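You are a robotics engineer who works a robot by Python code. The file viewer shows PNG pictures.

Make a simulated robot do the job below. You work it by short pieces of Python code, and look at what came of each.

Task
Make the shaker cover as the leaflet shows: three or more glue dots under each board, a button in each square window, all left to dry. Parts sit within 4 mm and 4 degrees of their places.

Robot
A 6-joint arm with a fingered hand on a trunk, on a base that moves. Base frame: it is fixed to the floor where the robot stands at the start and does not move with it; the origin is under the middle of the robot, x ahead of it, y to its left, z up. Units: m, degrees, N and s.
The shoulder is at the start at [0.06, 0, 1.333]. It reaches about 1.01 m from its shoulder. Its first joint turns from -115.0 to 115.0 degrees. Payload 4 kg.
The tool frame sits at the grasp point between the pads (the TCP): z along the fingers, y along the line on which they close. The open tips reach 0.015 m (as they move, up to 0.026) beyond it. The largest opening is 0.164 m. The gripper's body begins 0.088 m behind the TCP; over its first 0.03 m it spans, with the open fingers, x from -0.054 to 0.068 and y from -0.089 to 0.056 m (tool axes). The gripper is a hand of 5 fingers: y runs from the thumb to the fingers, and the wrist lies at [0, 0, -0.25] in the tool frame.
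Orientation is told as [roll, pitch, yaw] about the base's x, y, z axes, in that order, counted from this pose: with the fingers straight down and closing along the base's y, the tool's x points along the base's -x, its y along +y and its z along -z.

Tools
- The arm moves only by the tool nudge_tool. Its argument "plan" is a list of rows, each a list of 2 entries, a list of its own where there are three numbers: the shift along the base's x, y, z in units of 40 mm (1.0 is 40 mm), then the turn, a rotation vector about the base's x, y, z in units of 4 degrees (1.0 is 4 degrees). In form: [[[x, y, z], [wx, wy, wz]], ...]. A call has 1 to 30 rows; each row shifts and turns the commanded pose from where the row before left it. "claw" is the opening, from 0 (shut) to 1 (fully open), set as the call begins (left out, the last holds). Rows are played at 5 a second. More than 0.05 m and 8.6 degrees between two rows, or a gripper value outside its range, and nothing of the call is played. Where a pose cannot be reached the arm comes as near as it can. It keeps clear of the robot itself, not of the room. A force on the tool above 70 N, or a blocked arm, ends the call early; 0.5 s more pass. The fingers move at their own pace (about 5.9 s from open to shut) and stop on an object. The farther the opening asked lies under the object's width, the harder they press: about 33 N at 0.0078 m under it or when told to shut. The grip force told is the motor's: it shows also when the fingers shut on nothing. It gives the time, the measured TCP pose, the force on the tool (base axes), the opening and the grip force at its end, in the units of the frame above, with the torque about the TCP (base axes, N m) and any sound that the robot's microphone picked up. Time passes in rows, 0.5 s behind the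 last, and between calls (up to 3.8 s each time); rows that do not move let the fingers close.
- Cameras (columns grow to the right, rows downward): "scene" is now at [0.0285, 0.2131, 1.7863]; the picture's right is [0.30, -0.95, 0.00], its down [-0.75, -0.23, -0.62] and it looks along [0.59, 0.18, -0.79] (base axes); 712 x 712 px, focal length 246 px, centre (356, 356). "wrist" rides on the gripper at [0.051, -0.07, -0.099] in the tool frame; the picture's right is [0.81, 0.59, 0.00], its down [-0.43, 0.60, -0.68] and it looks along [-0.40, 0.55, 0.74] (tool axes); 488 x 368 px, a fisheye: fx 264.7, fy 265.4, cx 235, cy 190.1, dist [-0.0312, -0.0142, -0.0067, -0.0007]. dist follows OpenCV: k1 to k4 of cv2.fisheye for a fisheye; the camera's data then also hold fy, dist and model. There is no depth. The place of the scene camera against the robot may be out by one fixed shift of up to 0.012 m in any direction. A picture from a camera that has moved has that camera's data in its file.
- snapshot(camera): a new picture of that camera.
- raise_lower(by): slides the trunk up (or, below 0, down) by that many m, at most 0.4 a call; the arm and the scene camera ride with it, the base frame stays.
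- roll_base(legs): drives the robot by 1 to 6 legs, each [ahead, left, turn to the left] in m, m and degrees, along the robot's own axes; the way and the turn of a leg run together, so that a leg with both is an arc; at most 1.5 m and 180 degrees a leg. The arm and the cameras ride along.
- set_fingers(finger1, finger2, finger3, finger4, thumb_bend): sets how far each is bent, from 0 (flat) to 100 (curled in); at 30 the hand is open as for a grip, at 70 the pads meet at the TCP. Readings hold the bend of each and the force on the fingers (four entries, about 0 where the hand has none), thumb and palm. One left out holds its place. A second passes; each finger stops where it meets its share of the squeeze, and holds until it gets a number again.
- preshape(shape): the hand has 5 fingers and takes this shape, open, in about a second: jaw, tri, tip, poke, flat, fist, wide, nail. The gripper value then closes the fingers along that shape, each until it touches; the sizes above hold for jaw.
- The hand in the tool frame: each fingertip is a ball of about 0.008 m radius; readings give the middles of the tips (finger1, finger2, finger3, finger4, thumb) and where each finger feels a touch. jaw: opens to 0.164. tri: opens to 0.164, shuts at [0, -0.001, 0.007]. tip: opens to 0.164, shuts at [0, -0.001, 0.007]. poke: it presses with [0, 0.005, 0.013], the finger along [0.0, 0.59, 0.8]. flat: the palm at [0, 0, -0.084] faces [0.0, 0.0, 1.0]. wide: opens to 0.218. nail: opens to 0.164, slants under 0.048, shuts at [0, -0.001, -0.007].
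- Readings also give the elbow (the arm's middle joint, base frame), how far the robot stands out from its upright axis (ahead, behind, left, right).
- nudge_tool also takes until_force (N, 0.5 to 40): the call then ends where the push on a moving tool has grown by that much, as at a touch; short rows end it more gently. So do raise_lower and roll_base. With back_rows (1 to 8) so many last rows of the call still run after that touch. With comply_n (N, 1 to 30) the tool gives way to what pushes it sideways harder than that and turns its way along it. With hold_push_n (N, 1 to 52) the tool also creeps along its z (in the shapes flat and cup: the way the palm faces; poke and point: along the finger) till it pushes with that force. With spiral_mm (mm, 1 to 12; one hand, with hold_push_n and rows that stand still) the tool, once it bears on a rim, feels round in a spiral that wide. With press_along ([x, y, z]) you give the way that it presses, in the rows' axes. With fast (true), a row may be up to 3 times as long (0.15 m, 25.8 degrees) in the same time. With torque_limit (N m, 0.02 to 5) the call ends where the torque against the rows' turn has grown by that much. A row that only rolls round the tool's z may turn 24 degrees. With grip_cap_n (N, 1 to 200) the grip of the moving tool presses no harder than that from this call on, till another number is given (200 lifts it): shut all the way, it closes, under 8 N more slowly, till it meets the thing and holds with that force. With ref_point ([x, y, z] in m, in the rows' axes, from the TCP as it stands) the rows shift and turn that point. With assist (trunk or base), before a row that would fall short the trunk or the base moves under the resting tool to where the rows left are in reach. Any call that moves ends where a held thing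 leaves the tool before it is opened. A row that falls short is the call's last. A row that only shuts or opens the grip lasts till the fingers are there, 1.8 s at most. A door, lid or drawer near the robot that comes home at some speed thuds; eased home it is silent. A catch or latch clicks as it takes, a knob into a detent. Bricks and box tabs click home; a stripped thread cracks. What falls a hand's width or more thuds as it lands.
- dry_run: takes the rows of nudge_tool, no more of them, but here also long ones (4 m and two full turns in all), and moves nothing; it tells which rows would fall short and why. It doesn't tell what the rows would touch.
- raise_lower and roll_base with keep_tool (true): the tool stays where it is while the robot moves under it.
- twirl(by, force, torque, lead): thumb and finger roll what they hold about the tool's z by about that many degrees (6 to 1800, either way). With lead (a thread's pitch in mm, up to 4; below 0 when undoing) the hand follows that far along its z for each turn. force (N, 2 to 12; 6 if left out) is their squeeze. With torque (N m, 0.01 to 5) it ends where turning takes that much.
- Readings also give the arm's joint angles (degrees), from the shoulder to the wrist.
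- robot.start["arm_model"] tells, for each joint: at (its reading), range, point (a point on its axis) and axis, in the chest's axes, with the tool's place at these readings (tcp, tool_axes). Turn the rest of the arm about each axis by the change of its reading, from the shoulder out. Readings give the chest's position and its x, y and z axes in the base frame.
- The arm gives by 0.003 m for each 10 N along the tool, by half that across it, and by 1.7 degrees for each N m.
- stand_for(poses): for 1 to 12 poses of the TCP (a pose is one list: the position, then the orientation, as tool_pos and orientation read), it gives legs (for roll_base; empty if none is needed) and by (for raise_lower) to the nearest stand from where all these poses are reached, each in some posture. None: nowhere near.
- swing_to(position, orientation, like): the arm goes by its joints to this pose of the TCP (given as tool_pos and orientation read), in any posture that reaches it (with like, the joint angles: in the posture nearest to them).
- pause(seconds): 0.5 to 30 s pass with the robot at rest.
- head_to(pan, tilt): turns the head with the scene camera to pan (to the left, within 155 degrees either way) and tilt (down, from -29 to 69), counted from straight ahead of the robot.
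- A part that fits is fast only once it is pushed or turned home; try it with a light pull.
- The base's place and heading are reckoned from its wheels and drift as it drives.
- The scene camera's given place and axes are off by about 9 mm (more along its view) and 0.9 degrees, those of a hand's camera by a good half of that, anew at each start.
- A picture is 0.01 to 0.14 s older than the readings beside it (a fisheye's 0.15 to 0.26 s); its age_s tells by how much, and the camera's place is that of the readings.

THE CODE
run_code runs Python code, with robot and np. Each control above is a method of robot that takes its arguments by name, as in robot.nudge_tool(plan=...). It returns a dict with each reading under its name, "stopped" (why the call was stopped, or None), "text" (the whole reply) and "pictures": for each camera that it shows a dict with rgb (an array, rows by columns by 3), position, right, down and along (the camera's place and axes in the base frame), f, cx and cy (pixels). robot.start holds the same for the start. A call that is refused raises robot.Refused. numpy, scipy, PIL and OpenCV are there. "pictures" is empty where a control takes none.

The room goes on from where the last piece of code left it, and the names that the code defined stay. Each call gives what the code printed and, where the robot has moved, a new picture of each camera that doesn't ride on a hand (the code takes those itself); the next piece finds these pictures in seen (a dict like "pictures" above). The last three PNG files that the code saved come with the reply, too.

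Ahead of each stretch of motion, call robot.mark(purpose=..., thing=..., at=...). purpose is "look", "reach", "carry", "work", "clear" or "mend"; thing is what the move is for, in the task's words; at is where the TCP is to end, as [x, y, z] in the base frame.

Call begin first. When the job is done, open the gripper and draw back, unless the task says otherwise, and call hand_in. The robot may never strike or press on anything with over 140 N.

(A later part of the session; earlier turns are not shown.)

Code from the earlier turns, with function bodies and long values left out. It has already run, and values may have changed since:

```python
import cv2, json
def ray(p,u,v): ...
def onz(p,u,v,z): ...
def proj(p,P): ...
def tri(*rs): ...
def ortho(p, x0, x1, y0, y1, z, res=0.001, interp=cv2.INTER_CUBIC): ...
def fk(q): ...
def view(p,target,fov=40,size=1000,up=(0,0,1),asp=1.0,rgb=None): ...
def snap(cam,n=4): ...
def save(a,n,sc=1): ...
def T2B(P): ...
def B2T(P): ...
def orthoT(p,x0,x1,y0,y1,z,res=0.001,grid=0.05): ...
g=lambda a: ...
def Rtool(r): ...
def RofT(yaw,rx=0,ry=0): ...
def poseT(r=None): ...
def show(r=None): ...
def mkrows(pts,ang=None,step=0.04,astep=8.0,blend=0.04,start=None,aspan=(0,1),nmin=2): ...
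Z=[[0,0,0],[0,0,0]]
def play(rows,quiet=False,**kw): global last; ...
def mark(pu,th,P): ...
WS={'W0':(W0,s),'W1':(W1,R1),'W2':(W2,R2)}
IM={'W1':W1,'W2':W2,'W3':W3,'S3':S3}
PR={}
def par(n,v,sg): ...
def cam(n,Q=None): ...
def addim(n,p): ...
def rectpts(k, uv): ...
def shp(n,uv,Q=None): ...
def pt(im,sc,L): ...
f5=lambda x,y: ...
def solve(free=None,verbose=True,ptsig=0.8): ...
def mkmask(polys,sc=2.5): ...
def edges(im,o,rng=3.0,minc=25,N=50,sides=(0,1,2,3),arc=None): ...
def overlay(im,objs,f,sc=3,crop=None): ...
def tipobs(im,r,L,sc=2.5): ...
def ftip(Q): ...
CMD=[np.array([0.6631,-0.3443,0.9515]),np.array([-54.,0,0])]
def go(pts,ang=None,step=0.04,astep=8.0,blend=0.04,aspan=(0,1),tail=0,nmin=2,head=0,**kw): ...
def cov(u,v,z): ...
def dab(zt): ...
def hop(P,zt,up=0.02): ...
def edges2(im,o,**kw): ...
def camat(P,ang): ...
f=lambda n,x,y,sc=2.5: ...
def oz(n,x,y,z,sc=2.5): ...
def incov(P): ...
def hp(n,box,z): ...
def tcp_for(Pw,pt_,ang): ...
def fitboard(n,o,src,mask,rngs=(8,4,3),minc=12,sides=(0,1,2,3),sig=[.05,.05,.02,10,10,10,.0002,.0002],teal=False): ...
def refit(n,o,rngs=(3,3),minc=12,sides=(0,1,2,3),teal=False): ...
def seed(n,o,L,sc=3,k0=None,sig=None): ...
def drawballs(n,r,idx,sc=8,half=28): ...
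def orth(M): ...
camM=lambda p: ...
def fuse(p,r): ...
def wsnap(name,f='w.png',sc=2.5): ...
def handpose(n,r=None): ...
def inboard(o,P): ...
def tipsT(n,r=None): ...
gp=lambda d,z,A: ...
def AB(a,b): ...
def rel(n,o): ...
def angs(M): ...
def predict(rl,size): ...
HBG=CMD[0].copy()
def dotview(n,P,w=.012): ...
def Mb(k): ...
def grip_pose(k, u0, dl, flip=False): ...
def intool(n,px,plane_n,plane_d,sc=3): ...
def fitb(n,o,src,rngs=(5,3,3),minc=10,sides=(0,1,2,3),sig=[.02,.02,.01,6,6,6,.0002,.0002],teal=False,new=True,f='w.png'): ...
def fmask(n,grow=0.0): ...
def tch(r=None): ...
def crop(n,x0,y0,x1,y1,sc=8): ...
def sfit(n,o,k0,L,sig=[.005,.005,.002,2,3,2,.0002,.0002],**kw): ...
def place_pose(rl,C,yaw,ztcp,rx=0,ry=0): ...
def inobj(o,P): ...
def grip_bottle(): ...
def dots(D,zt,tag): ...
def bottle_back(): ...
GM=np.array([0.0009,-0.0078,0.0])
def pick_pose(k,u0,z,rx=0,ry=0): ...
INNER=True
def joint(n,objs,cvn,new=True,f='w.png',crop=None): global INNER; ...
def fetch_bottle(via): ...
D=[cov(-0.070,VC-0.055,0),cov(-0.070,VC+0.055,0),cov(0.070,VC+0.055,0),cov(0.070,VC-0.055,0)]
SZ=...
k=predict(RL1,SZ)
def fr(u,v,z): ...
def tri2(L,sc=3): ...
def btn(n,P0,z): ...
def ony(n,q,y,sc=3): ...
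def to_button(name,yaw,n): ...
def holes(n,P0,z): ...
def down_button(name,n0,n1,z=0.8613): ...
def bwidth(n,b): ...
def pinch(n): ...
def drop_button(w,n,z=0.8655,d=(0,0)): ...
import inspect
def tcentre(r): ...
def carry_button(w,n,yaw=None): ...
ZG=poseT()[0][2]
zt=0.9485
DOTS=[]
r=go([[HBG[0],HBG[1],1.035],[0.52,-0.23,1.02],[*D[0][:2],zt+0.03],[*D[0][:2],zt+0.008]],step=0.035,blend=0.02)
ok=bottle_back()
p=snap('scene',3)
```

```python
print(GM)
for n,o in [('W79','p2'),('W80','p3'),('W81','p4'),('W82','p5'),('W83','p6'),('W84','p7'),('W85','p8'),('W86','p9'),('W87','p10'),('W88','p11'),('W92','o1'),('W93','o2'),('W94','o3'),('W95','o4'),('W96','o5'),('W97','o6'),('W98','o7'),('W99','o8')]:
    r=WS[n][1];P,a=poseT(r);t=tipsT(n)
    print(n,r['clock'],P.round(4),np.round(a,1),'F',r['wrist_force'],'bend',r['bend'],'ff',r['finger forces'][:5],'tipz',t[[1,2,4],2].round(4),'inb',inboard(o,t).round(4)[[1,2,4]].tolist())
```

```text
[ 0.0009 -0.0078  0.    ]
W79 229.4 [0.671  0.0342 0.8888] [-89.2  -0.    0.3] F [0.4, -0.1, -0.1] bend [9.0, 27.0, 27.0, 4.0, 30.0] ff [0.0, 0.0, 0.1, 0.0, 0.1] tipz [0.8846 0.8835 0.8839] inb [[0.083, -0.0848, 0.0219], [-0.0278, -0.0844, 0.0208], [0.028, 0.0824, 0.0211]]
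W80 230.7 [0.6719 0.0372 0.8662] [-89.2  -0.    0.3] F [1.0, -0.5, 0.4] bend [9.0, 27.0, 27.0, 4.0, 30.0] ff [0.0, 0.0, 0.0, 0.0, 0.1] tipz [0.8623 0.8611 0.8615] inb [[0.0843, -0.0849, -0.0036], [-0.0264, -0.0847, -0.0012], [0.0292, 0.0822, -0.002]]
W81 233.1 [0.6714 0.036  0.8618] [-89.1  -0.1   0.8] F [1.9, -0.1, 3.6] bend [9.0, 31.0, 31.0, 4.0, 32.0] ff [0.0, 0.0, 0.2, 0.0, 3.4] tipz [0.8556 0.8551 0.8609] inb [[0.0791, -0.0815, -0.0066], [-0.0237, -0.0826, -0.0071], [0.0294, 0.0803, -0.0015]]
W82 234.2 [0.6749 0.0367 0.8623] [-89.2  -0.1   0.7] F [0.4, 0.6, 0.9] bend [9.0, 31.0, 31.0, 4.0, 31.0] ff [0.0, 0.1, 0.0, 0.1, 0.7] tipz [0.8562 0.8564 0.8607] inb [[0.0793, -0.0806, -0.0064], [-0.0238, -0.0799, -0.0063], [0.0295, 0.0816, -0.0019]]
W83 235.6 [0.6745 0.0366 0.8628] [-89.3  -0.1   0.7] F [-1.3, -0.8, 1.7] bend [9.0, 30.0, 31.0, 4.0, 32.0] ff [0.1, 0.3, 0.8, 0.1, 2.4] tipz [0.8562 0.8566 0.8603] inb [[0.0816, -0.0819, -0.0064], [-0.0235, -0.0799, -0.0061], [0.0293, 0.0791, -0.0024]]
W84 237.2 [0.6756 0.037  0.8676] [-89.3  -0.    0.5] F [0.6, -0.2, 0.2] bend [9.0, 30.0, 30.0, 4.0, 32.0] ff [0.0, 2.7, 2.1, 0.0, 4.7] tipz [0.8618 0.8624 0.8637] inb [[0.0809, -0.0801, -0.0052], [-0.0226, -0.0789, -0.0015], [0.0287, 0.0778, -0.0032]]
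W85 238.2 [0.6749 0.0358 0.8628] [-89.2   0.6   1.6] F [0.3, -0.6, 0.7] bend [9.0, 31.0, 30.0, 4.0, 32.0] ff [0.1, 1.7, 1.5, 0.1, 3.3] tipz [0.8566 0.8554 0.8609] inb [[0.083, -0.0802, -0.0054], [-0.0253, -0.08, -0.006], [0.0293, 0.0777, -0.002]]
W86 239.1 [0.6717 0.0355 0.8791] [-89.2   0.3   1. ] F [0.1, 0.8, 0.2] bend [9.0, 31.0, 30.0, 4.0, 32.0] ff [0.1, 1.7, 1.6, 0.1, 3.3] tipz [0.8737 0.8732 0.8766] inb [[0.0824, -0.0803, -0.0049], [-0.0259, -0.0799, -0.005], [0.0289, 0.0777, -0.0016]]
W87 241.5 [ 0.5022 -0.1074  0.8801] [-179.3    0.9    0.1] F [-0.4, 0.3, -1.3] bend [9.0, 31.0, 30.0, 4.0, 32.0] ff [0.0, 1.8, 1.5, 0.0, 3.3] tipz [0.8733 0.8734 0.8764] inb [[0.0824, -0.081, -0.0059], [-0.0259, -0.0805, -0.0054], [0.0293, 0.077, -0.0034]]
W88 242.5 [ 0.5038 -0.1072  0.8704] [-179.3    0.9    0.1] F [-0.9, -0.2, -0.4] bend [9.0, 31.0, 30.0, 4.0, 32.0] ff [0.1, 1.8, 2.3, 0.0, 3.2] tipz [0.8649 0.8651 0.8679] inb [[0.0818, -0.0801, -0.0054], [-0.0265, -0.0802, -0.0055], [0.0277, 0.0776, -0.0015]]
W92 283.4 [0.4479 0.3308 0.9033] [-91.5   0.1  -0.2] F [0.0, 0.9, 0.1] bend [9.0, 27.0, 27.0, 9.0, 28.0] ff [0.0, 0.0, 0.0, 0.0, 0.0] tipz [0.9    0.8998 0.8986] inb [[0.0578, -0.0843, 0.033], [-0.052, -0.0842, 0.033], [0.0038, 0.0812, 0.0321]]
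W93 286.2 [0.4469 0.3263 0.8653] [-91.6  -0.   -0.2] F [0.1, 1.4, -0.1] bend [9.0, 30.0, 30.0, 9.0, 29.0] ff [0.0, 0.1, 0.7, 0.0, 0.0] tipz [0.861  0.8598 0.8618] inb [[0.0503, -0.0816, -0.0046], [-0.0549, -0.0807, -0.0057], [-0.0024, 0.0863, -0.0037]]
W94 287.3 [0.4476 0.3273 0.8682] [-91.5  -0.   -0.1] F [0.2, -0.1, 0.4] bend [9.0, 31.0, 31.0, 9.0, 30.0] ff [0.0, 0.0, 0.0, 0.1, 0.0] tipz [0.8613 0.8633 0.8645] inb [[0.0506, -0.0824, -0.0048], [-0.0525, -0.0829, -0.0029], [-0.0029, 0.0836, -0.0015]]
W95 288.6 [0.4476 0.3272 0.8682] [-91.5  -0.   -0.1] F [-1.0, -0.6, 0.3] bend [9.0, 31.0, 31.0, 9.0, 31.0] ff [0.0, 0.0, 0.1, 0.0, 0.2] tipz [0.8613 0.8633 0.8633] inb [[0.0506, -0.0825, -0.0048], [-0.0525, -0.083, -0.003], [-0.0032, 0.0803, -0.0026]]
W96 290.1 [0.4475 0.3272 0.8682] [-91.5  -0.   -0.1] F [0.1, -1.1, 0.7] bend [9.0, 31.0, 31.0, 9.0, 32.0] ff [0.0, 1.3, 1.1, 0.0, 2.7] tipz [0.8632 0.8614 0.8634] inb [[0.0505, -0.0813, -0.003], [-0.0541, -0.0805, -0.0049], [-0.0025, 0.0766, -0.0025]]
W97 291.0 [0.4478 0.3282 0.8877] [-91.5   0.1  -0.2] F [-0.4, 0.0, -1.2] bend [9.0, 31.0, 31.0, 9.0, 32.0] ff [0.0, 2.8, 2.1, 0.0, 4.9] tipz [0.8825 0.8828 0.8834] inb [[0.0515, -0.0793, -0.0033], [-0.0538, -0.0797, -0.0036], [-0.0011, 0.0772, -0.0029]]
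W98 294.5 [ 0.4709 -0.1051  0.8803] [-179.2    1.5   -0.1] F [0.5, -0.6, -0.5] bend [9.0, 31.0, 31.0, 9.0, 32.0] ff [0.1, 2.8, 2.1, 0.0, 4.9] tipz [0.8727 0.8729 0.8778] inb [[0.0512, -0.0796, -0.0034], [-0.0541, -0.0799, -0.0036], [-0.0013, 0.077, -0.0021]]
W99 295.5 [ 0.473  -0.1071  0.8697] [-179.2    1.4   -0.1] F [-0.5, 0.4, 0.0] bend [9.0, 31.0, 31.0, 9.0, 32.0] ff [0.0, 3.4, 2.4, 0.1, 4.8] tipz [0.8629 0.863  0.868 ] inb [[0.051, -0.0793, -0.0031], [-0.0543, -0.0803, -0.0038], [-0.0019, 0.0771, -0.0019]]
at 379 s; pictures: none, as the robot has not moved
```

```python
for n,o in [('W65','g42'),('W66','g43'),('W67','g44'),('W68','g45'),('W69','g46'),('W70','g47'),('W71','g48'),('W72','g49'),('W73','g50')]:
    r=WS[n][1];P,a=poseT(r);t=tipsT(n)
    print(n,r['clock'],P.round(4),np.round(a,1),'F',r['wrist_force'],'bend',r['bend'],'ff',r['finger forces'][:5],'tipz',t[[1,2,4],2].round(4),'inb',inboard(o,t).round(4)[[1,2,4]].tolist())
print([k for k in PR if not k[0] in 'egpo' or k in ('pic','grey','orange','picture')])
for k_ in ('pic','picture','frame','grey','orange'):
    if k_ in PR: print(k_,PR[k_].round(4))
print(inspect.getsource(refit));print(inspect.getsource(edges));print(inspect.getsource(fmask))
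k=PR['teal'].copy();k[2]=0.8625;k[6:8]=SZ
fitb('W92','t0',k,teal=True,new=False,sig=[.02,.02,.01,6,.1,.1,.0002,.0002])
```

```text
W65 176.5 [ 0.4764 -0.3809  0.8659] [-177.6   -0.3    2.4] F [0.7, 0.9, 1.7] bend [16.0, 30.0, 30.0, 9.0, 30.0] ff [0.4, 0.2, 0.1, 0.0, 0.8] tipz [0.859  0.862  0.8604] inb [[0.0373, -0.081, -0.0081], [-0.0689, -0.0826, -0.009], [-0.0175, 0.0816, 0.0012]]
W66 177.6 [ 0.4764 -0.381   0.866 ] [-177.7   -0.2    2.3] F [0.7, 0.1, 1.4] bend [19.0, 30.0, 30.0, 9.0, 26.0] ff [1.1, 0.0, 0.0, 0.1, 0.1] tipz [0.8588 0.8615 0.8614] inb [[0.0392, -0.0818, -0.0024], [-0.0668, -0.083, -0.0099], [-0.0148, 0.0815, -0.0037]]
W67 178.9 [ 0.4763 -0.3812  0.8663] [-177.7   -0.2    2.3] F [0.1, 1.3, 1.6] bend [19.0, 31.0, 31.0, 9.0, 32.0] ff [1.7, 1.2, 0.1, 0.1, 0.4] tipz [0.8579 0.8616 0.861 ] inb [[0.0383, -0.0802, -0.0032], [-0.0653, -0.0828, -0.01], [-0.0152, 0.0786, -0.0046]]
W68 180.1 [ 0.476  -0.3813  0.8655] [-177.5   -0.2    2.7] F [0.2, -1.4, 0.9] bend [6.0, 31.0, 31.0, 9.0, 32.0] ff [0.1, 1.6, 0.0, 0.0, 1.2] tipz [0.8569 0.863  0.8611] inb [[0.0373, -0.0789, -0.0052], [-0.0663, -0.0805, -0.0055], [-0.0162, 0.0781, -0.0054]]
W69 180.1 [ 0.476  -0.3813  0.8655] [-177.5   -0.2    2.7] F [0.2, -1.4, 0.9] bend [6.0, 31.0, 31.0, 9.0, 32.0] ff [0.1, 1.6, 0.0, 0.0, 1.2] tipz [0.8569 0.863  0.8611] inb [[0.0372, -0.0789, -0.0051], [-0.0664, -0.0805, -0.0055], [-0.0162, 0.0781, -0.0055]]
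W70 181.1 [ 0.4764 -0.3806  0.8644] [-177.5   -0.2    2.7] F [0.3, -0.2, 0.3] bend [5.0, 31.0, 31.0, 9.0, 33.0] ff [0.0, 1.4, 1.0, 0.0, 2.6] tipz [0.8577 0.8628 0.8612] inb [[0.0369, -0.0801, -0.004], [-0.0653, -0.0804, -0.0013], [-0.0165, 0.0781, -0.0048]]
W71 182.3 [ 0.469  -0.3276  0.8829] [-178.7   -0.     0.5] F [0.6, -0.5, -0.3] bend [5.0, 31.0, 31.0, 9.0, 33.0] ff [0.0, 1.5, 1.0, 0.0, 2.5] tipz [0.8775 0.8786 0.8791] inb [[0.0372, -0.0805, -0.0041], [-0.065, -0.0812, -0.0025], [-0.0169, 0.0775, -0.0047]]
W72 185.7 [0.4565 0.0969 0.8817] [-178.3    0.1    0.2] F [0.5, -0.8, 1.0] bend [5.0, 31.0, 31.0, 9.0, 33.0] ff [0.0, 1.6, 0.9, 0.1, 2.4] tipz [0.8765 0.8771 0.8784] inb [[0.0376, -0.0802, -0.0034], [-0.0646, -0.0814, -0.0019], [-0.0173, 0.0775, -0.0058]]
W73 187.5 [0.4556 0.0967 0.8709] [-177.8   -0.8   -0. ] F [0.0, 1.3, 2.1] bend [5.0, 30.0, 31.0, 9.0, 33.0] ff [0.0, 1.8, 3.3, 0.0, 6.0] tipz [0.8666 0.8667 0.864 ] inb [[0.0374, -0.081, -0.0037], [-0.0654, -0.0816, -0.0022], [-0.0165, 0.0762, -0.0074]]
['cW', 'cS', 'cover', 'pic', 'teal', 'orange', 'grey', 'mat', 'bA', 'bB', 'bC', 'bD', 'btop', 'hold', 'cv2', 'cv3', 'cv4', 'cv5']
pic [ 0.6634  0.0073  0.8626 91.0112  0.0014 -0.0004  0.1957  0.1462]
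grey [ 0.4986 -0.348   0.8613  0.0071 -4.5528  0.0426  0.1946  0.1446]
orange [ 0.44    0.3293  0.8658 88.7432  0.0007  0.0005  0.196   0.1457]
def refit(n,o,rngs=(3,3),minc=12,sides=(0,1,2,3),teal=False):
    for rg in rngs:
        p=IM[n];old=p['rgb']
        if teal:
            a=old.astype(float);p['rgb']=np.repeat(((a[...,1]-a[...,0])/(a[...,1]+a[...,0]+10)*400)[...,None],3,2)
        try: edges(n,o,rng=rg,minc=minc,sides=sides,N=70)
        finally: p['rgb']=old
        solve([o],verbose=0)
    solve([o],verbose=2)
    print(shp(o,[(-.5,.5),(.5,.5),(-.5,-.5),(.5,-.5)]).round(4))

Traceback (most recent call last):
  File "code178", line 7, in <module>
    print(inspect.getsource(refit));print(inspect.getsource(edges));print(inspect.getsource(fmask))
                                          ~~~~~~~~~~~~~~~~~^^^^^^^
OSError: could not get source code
at 379 s; pictures: none, as the robot has not moved
```

```python
k=PR['teal'].copy();k[2]=0.8625;k[6:8]=SZ
fitb('W92','t0',k,teal=True,new=False,sig=[.02,.02,.01,6,.1,.1,.0002,.0002])
k=PR['teal'].copy()
P,a=pick_pose(k,0,0.895);print(P,a)
rows=mkrows([[HBG[0],HBG[1],1.012],[0.60,-0.2,1.02],[P[0]-0.01,P[1]-0.04,0.96],P],a,0.04,8,0.04,start=CMD,aspan=(0.15,0.9))
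print(len(rows));print(robot.dry_run(plan=rows[:30])['text'][:600])
```

```text
t0 [ 0.6261  0.326   0.855  89.639  -0.0887  0.26    0.1955  0.1449] +- [0.0005 0.0002 0.0003 0.1617 0.095  0.0827 0.0002 0.0002]
    W92 t0 155 mean 0.05 sd 0.62
[[0.5531 0.2287 0.8555]
 [0.5543 0.4242 0.8552]
 [0.6979 0.2278 0.8548]
 [0.6992 0.4233 0.8545]]
tips in board [[0.1144, 0.2114, 0.0584], [0.0572, 0.1008, 0.0446], [-0.0526, 0.1027, 0.0442], [-0.1061, 0.2161, 0.0576], [0.0059, 0.2671, 0.0424]]
[0.62473231 0.32592639 0.895     ] [np.float64(-89.41085195936864), 0, 0]
21
every row is in reach
fingertips at the last pose, as now bent (base frame): [[0.64, 0.763, 0.889], [0.669, 0.761, 0.889], [0.677, 0.734, 0.89], [0.653, 0.718, 0.889], [0.631, 0.735, 0.889]]
at 379 s; pictures: scene, w.png
```

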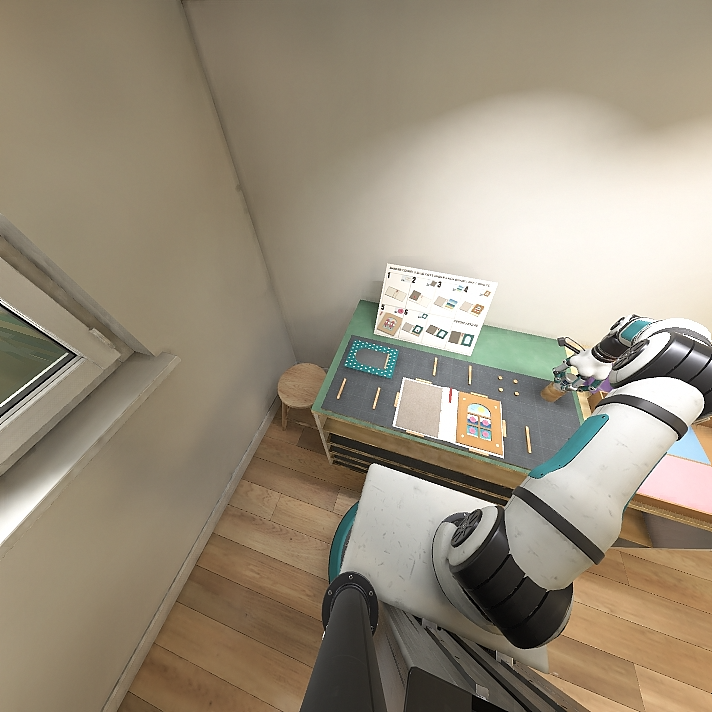

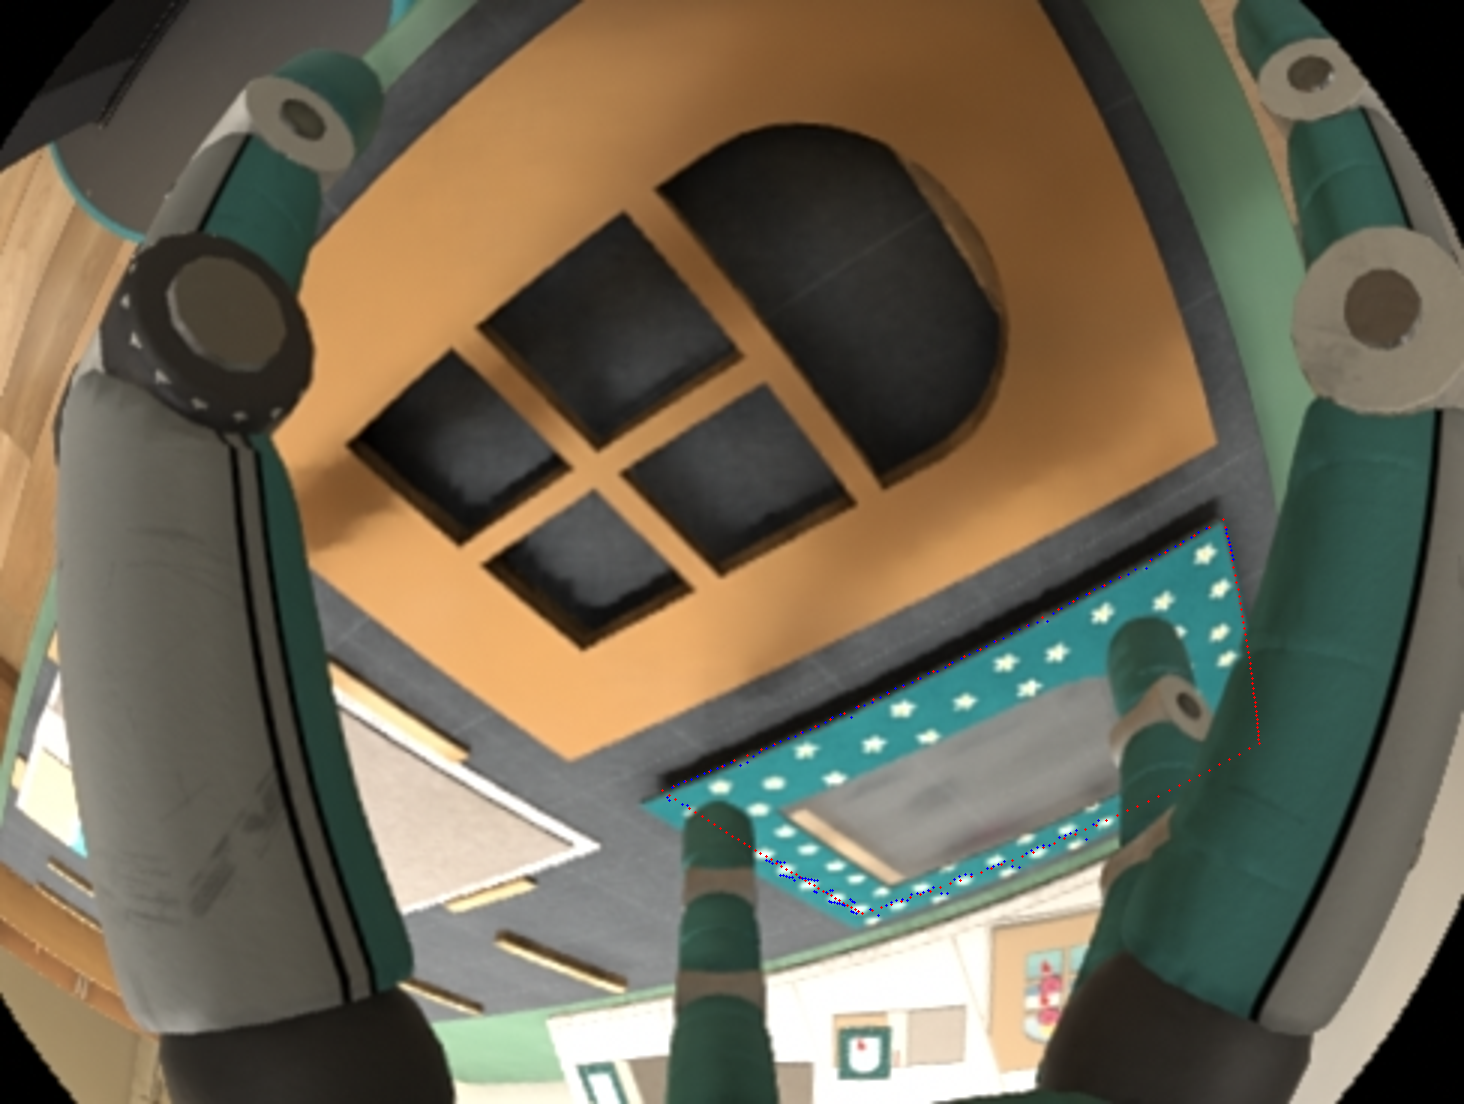

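```python
KR=[8]
def tealim(old):
    a=old.astype(np.float32);t=np.clip((a[...,1]-a[...,0])/(a[...,1]+a[...,0]+20)*400,-10,400)
    r=KR[0];t=cv2.morphologyEx(t,cv2.MORPH_CLOSE,cv2.getStructuringElement(cv2.MORPH_ELLIPSE,(2*r+1,2*r+1)))
    return np.repeat(t[...,None].astype(float),3,2)
def refit(n,o,rngs=(3,3),minc=12,sides=(0,1,2,3),teal=False):
    for rg in rngs:
        p=IM[n];old=p['rgb']
        if teal: p['rgb']=tealim(old)
        try: edges(n,o,rng=rg,minc=minc,sides=sides,N=70)
        finally: p['rgb']=old
        solve([o],verbose=0)
    solve([o],verbose=2)
    print(shp(o,[(-.5,.5),(.5,.5),(-.5,-.5),(.5,-.5)]).round(4))
print('INNER',INNER);INNER=False
k=PR['teal'].copy();k[2]=0.8625;k[6:8]=SZ
fitb('W92','t0',k,teal=True,new=False,minc=30,sig=[.02,.02,.01,6,.1,.1,.0002,.0002])
```

```text
INNER True
t0 [ 0.6172  0.3236  0.8633 90.2392  0.0446 -0.0515  0.1952  0.1452] +- [0.0004 0.0002 0.0003 0.1351 0.0891 0.073  0.0002 0.0002]
    W92 t0 165 mean -0.01 sd 0.38
[[0.545  0.2257 0.8631]
 [0.5442 0.4209 0.8633]
 [0.6902 0.2263 0.8633]
 [0.6894 0.4215 0.8634]]
tips in board [[0.119, 0.201, 0.051], [0.0607, 0.091, 0.0367], [-0.0491, 0.0941, 0.0366], [-0.1014, 0.208, 0.0508], [0.0112, 0.2579, 0.0356]]
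at 379 s; pictures: w.png
```

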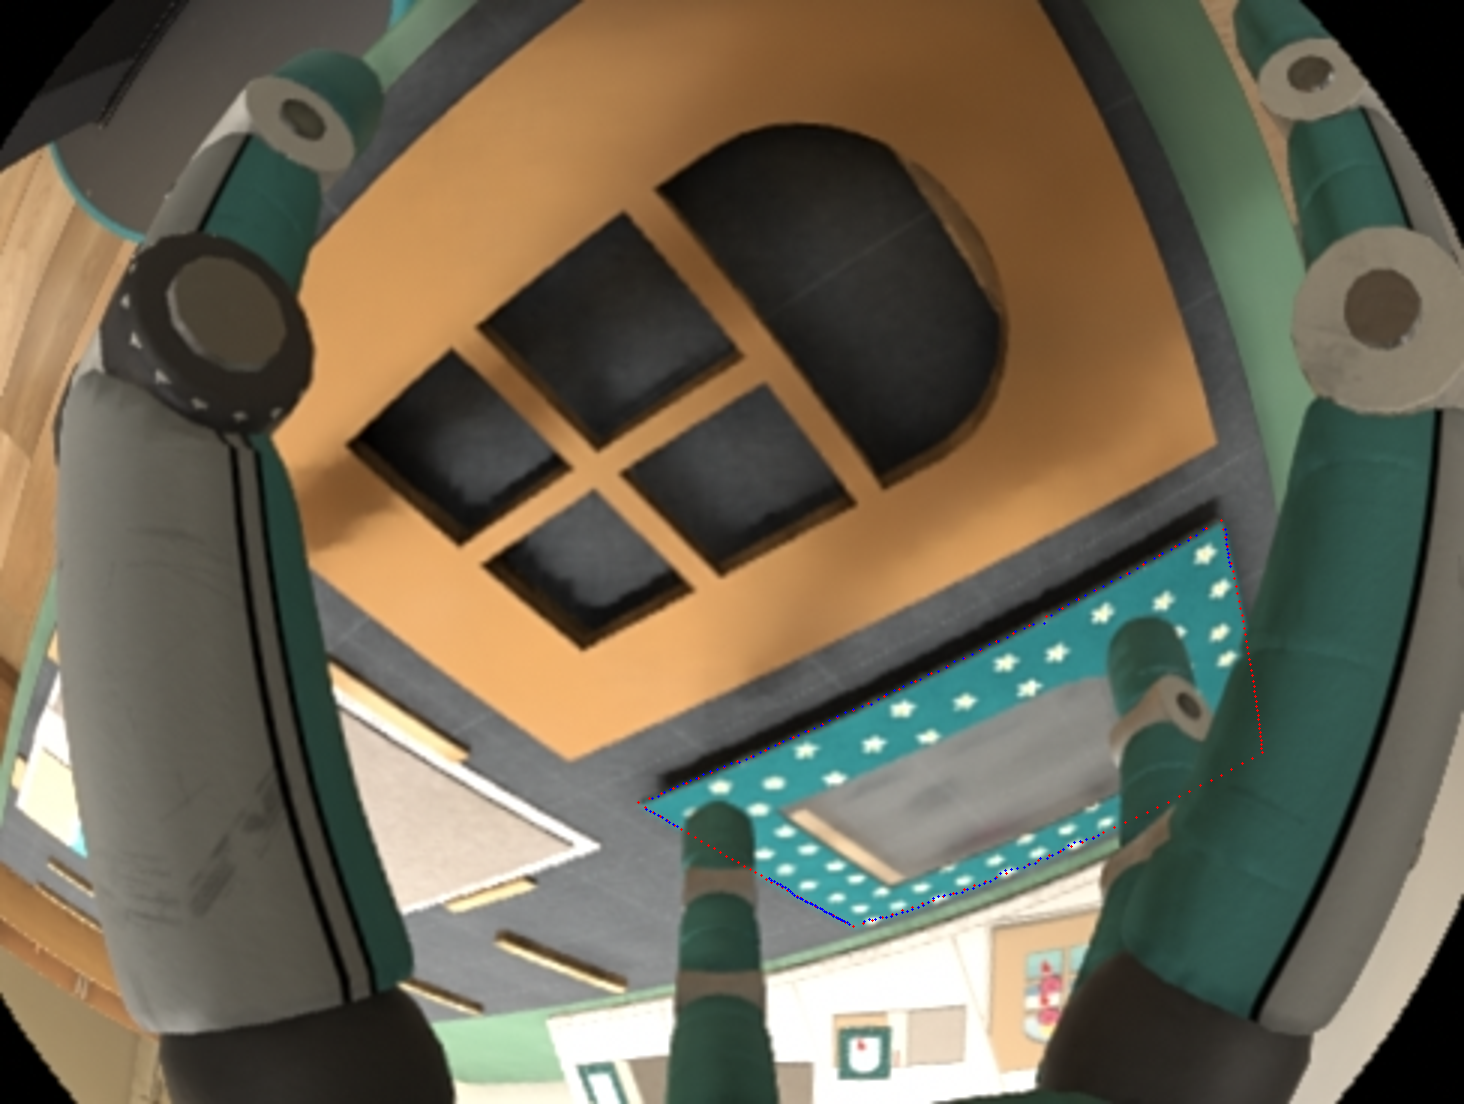

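```python
mark('clear','glue bottle',[HBG[0],HBG[1],1.012])
r=go([[HBG[0],HBG[1],1.012]],step=0.03,claw=1.0,head=1,grip_cap_n=10)
p=snap('wrist',1);save(p['rgb'],'b.png',1.3)
k=PR['t0'].copy();k[:4]=[0.617,0.3245,0.8628,90.3];k[4:6]=0
P,a=pick_pose(k,0,0.897)
mark('reach','teal front board',[P[0],P[1],0.866])
last=robot.set_fingers(finger1=3,finger4=3,finger2=27,finger3=27,thumb_bend=30);show()
r=go([[0.60,-0.17,1.02],[P[0]-0.012,P[1]-0.045,0.955],P],ang=a,step=0.04,blend=0.04,aspan=(0.15,0.9),tail=1,grip_cap_n=10)
KR[0]=14
fitb('W124','t1',k,teal=True,minc=30,sig=[.02,.02,.01,6,.1,.1,.0002,.0002])
print(tipsT('W124').round(4))
```

```text
t 382.6 P [ 0.6615 -0.343   1.0152] ang [-180.    0.    0.] F [-0.4, -0.8, 0.7] M [0.0, -0.01, -0.01] open 0.164 gf 0.1 ff [0.1, 0.0, 0.0, 0.0, 0.0, 0.0] bend [30.0, 30.0, 30.0, 30.0, 30.0] stop None
   ["joints allow a turn about the tool's z of: [110.0, -230.0]"]
t 383.9 P [ 0.6612 -0.343   1.015 ] ang [-180.    0.    0.] F [0.1, 0.0, 0.0] M [-0.01, -0.02, 0.02] open 0.1025 gf 0.1 ff [0.0, 0.0, 0.1, 0.0, 0.0, 0.0] bend [16.0, 27.0, 28.0, 17.0, 14.0] stop None
   ['mean force: [-0.1, 0.12, -0.09]']
t 389.0 P [0.625  0.3218 0.8986] ang [-89.6  -0.1  -0.2] F [-0.2, -0.8, -0.1] M [-0.01, 0.01, 0.0] open 0.1089 gf 0.0 ff [0.0, 0.1, 0.0, 0.1, 0.0, 0.1] bend [9.0, 27.0, 28.0, 5.0, 29.0] stop None
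   ["joints allow a turn about the tool's z of: [140.0, -200.0]"]
t1 [ 0.6186  0.3238  0.8613 90.3047 -0.1217  0.0519  0.1954  0.1449] +- [0.0001 0.0001 0.0002 0.0997 0.0827 0.0915 0.0002 0.0002]
    W124 t1 181 mean -0.04 sd 0.32
[[0.5466 0.2257 0.8616]
 [0.5456 0.4211 0.8612]
 [0.6915 0.2265 0.8614]
 [0.6905 0.4219 0.861 ]]
tips in board [[0.1084, 0.0274, 0.047], [0.0545, -0.0833, 0.0336], [-0.0555, -0.0836, 0.0332], [-0.1117, 0.0285, 0.0477], [-0.0014, 0.0822, 0.0316]]
[[0.5906 0.4322 0.9081]
 [0.7016 0.3788 0.8947]
 [0.7025 0.2688 0.8945]
 [0.5907 0.2121 0.9093]
 [0.5364 0.3221 0.893 ]]
at 389 s; pictures: scene, b.png, w.png
```

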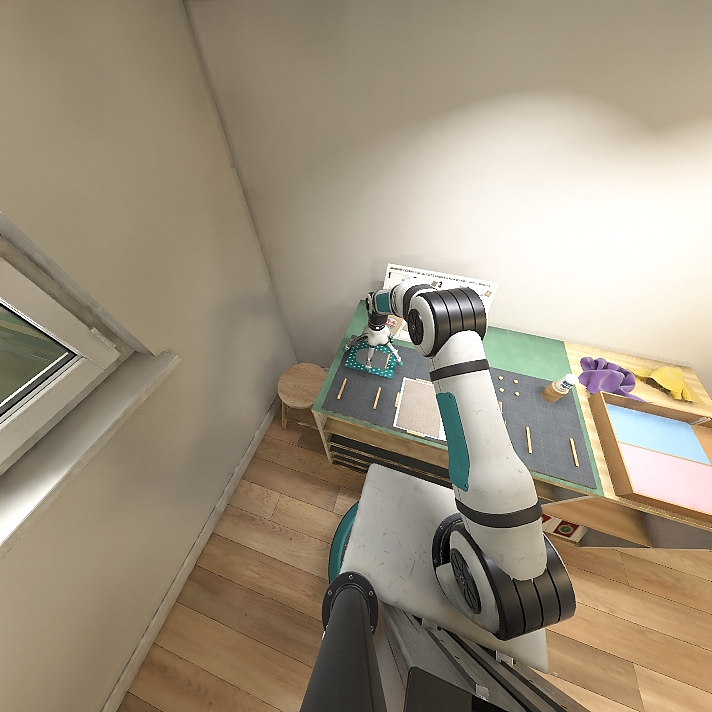

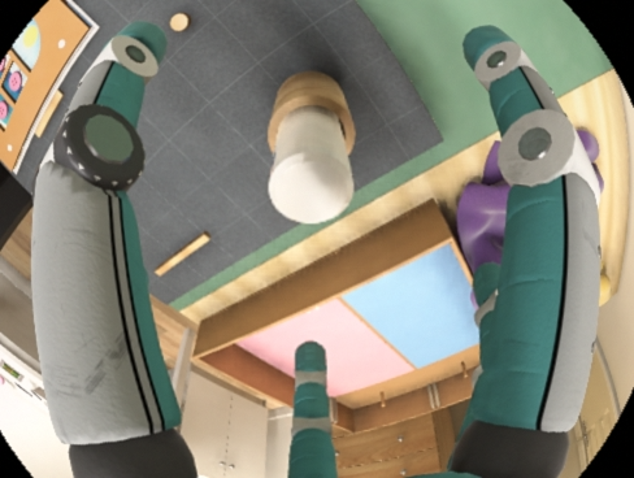

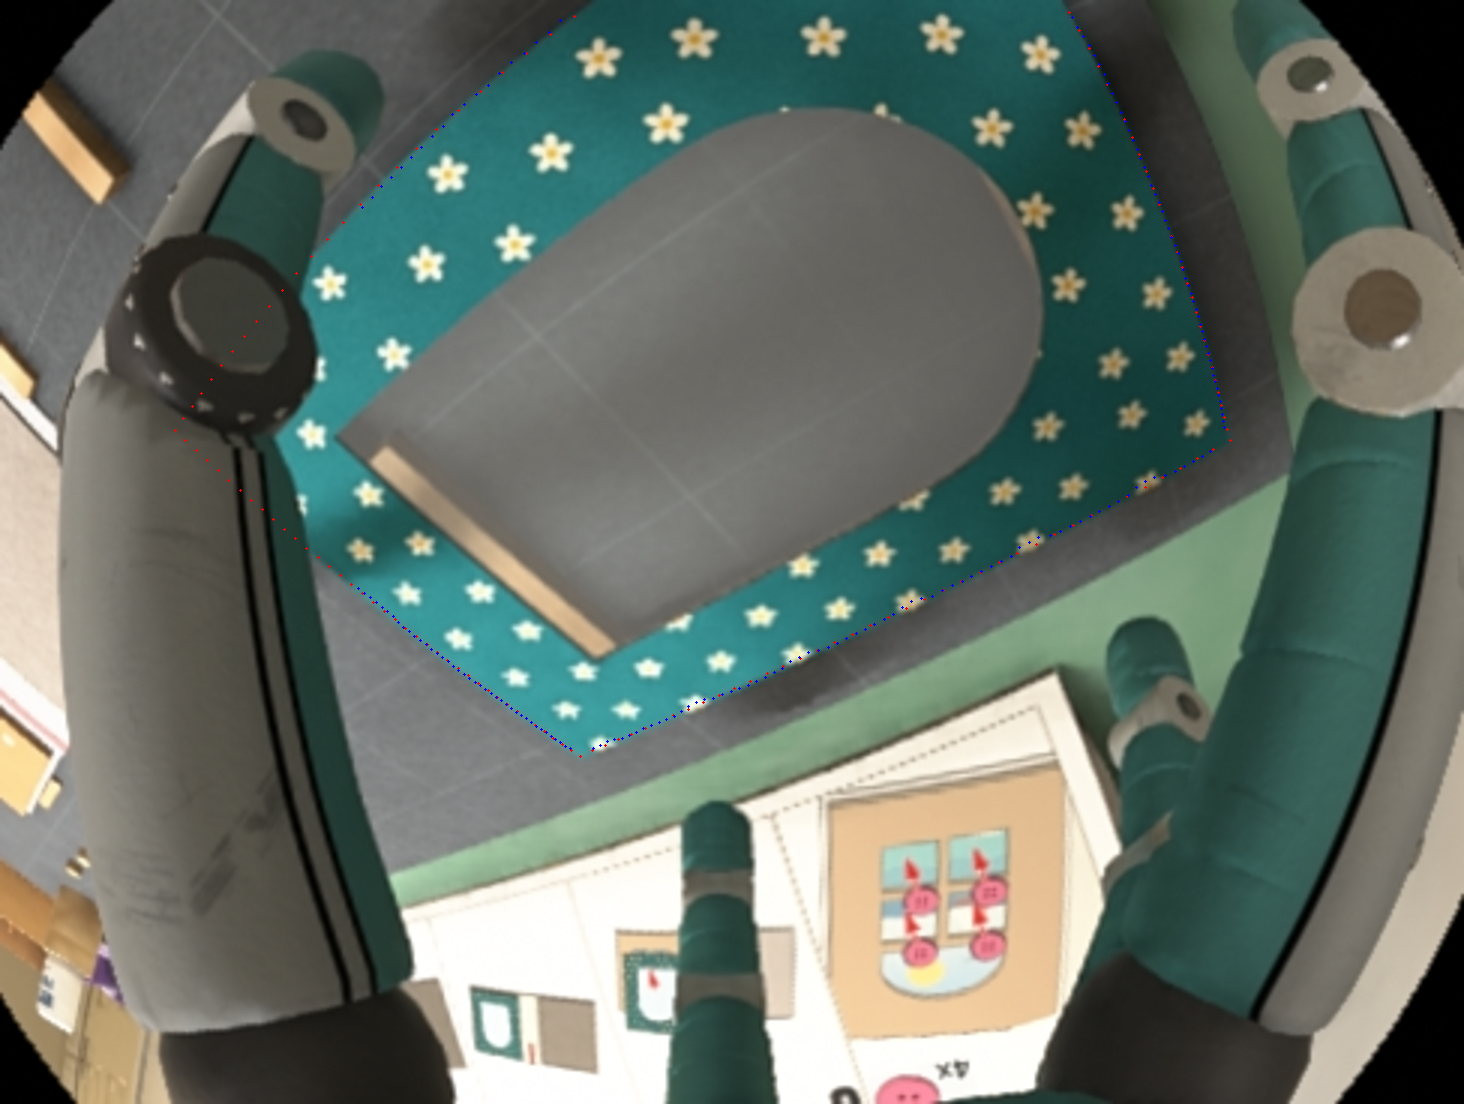

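```python
k=PR['t1'].copy();k[2]=0.8622;k[4:6]=0;k[0]=0.618
P,a2=pick_pose(k,0,0.866)
c=CMD[0].copy()
r=go([[P[0],P[1],0.8660]],step=0.008,tail=1)
fitb('W125','t2',k,teal=True,minc=30,sig=[.02,.02,.01,6,3,3,.0002,.0002])
print(tipsT('W125').round(4));tch()
```

```text
t 390.7 P [0.626  0.3224 0.8671] ang [-89.6  -0.1  -0.1] F [0.9, 1.2, 0.3] M [0.02, -0.05, 0.02] open 0.1089 gf 0.1 ff [0.0, 0.1, 0.0, 0.0, 0.1, 0.0] bend [9.0, 27.0, 28.0, 5.0, 29.0] stop None
   ["joints allow a turn about the tool's z of: [140.0, -200.0]"]
t2 [ 0.6183  0.325   0.8615 90.3635 -0.1437 -0.4859  0.1954  0.145 ] +- [0.0002 0.0003 0.0003 0.1955 0.1653 0.2846 0.0002 0.0002]
    W125 t2 119 mean -0.04 sd 0.42
[[0.5464 0.2268 0.8611]
 [0.5452 0.4222 0.8606]
 [0.6913 0.2277 0.8623]
 [0.6901 0.4231 0.8618]]
tips in board [[0.1075, 0.026, 0.0158], [0.0535, -0.0846, 0.0012], [-0.0565, -0.0848, 0.0008], [-0.1126, 0.0272, 0.0165], [-0.0022, 0.0809, 0.001]]
[[0.5915 0.4324 0.8768]
 [0.7025 0.379  0.8632]
 [0.7034 0.269  0.8631]
 [0.5916 0.2123 0.8781]
 [0.5373 0.3222 0.8618]]
at 391 s; pictures: scene, w.png
```

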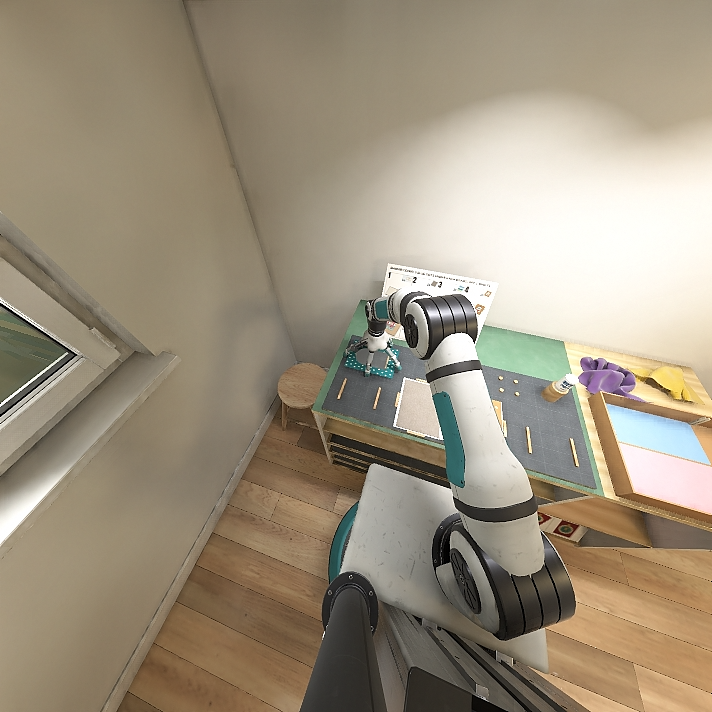

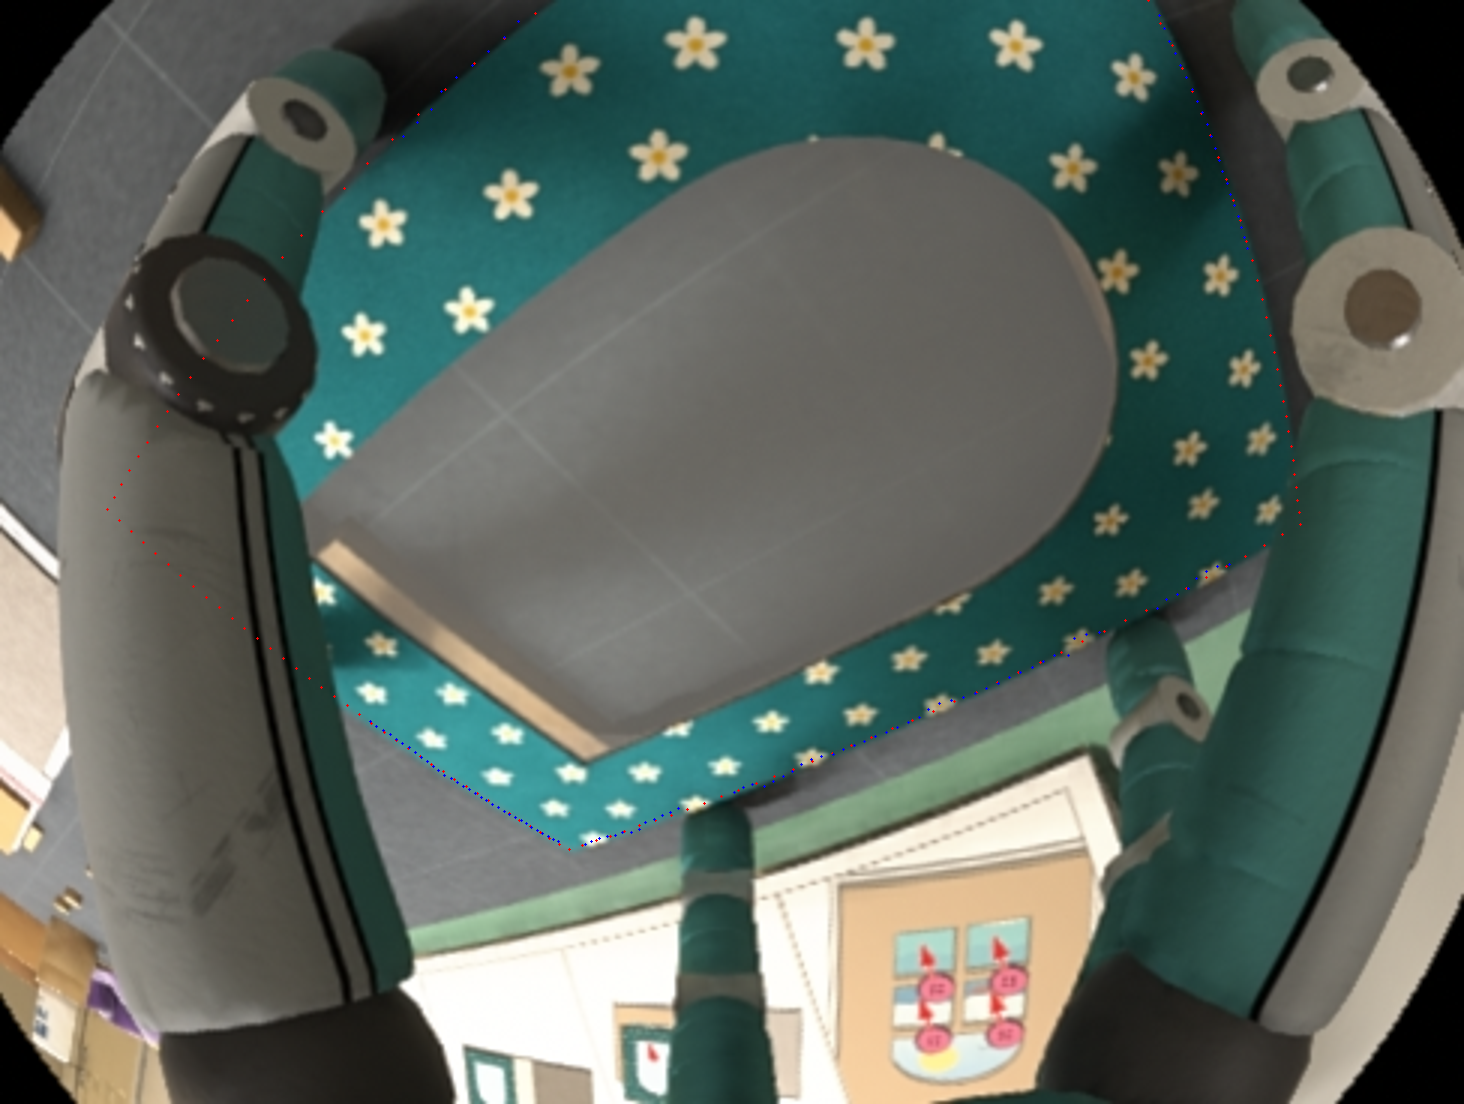

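```python
c=CMD[0].copy()
r=go([[c[0]-0.0005,c[1],0.8638]],ang=[CMD[1][0],0,-0.3],step=0.004,nmin=1)
p=wsnap('W126',f=None);addim('W126',p);t=tipsT('W126');print(t[[1,2,4]].round(4));tch()
if t[4,2]<0.8612 and max(last['finger forces'])<1.5:
    last=robot.set_fingers(thumb_bend=35,finger2=31.8,finger3=31.8);show()
    play([Z]*3)
    fitb('W127','t3',PR['t2'],teal=True,minc=30,sig=[.02,.02,.01,6,3,3,.0002,.0002])
    print(tipsT('W127').round(4));tch()
```

```text
t 391.1 P [0.6255 0.3239 0.8661] ang [-89.6  -0.1  -0.1] F [0.0, -0.3, 0.5] M [0.0, 0.11, 0.01] open 0.1089 gf 0.5 ff [0.1, 0.1, 0.0, 0.0, 1.0, 0.0] bend [9.0, 27.0, 28.0, 5.0, 29.0] stop None
   ['touch: [-, -, -, -, [-0.0002, -0.09, 0.0137]]', "joints allow a turn about the tool's z of: [140.0, -200.0]"]
[[0.702  0.3802 0.8629]
 [0.703  0.2702 0.8627]
 [0.5369 0.3234 0.8613]]
touch-tip [None, None, None, None, [0.0, -0.0004, 0.0075]]
tips [[0.1095, -0.0346, -0.0088], [0.0553, 0.076, 0.0051], [-0.0547, 0.0761, 0.0054], [-0.1106, -0.0361, -0.0097], [-0.0002, -0.0896, 0.0062]]
at 391 s; pictures: scene
```

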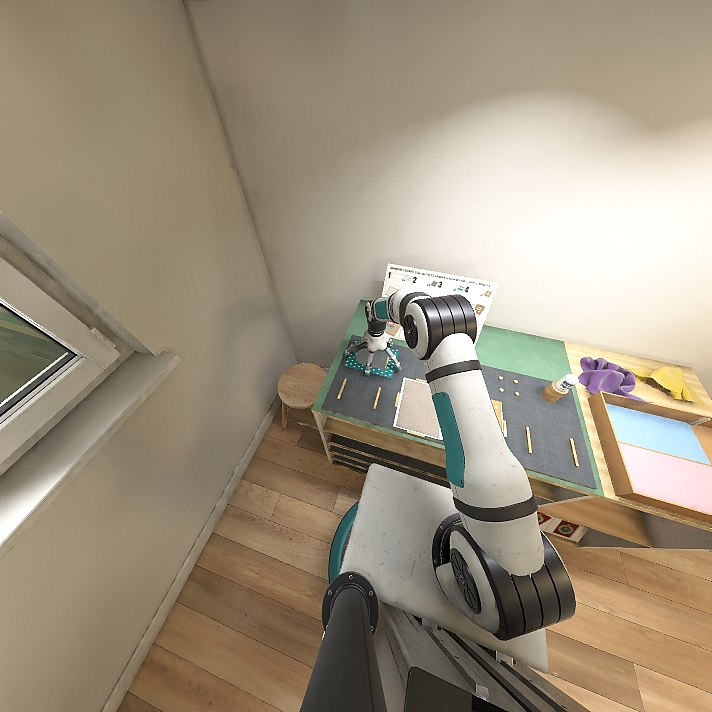

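```python
last=robot.set_fingers(thumb_bend=35,finger2=31.8,finger3=31.8);show()
play([Z]*3)
fitb('W127','t3',PR['t2'],teal=True,minc=30,sig=[.02,.02,.01,6,3,3,.0002,.0002])
print(tipsT('W127').round(4));tch()
```

```text
t 392.3 P [0.6259 0.3239 0.8663] ang [-89.6  -0.1  -0.5] F [0.9, 0.4, 0.8] M [0.02, -0.07, -0.03] open 0.1103 gf 1.1 ff [0.0, 1.0, 0.7, 0.0, 0.1, 0.0] bend [9.0, 31.0, 31.0, 5.0, 24.0] stop None
   ['mean force: [0.15, 0.07, 1.12]', 'touch: [-, [0.0528, 0.07, 0.0139], [-0.0507, 0.0686, 0.0121], -, -]']
t 393.1 P [0.6255 0.324  0.8662] ang [-89.6  -0.1  -0.5] F [0.0, -0.1, 1.4] M [0.07, -0.05, -0.02] open 0.1103 gf 0.5 ff [0.1, 1.1, 0.1, 0.0, 0.0, 0.0] bend [9.0, 31.0, 31.0, 5.0, 25.0] stop stopped in row 3: the held thing left the tool; the commanded pose is now the measured one
   ['mean force: [0.07, 0.51, 0.91]', 'touch: [-, [0.0512, 0.0703, 0.014], -, -, -]', "joints allow a turn about the tool's z of: [140.0, -200.0]", 'stopped in row 3: the held thing left the tool; the commanded pose is now the measured one']
t3 [ 0.6155  0.326   0.8625 90.0805 -0.2272 -0.5069  0.1954  0.1449] +- [0.0002 0.0003 0.0003 0.2083 0.1727 0.2759 0.0002 0.0002]
    W127 t3 113 mean -0.06 sd 0.34
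[[0.5432 0.2282 0.8622]
 [0.5429 0.4236 0.8614]
 [0.6881 0.2284 0.8635]
 [0.6879 0.4238 0.8627]]
tips in board [[0.1077, 0.0246, 0.0134], [0.0496, -0.0811, -0.0019], [-0.0531, -0.0818, -0.0023], [-0.1124, 0.0248, 0.0138], [-0.0017, 0.0839, 0.0012]]
[[0.5907 0.4337 0.8753]
 [0.6965 0.3757 0.8611]
 [0.6974 0.273  0.8611]
 [0.5908 0.2136 0.8765]
 [0.5316 0.3242 0.8629]]
touch-tip [None, [0.0005, -0.0004, 0.0077], None, None, None]
tips [[0.1095, -0.0346, -0.0088], [0.0507, 0.0707, 0.0063], [-0.052, 0.0708, 0.0064], [-0.1106, -0.0361, -0.0097], [0.0004, -0.0946, 0.0032]]
at 393 s; pictures: scene, w.png
```

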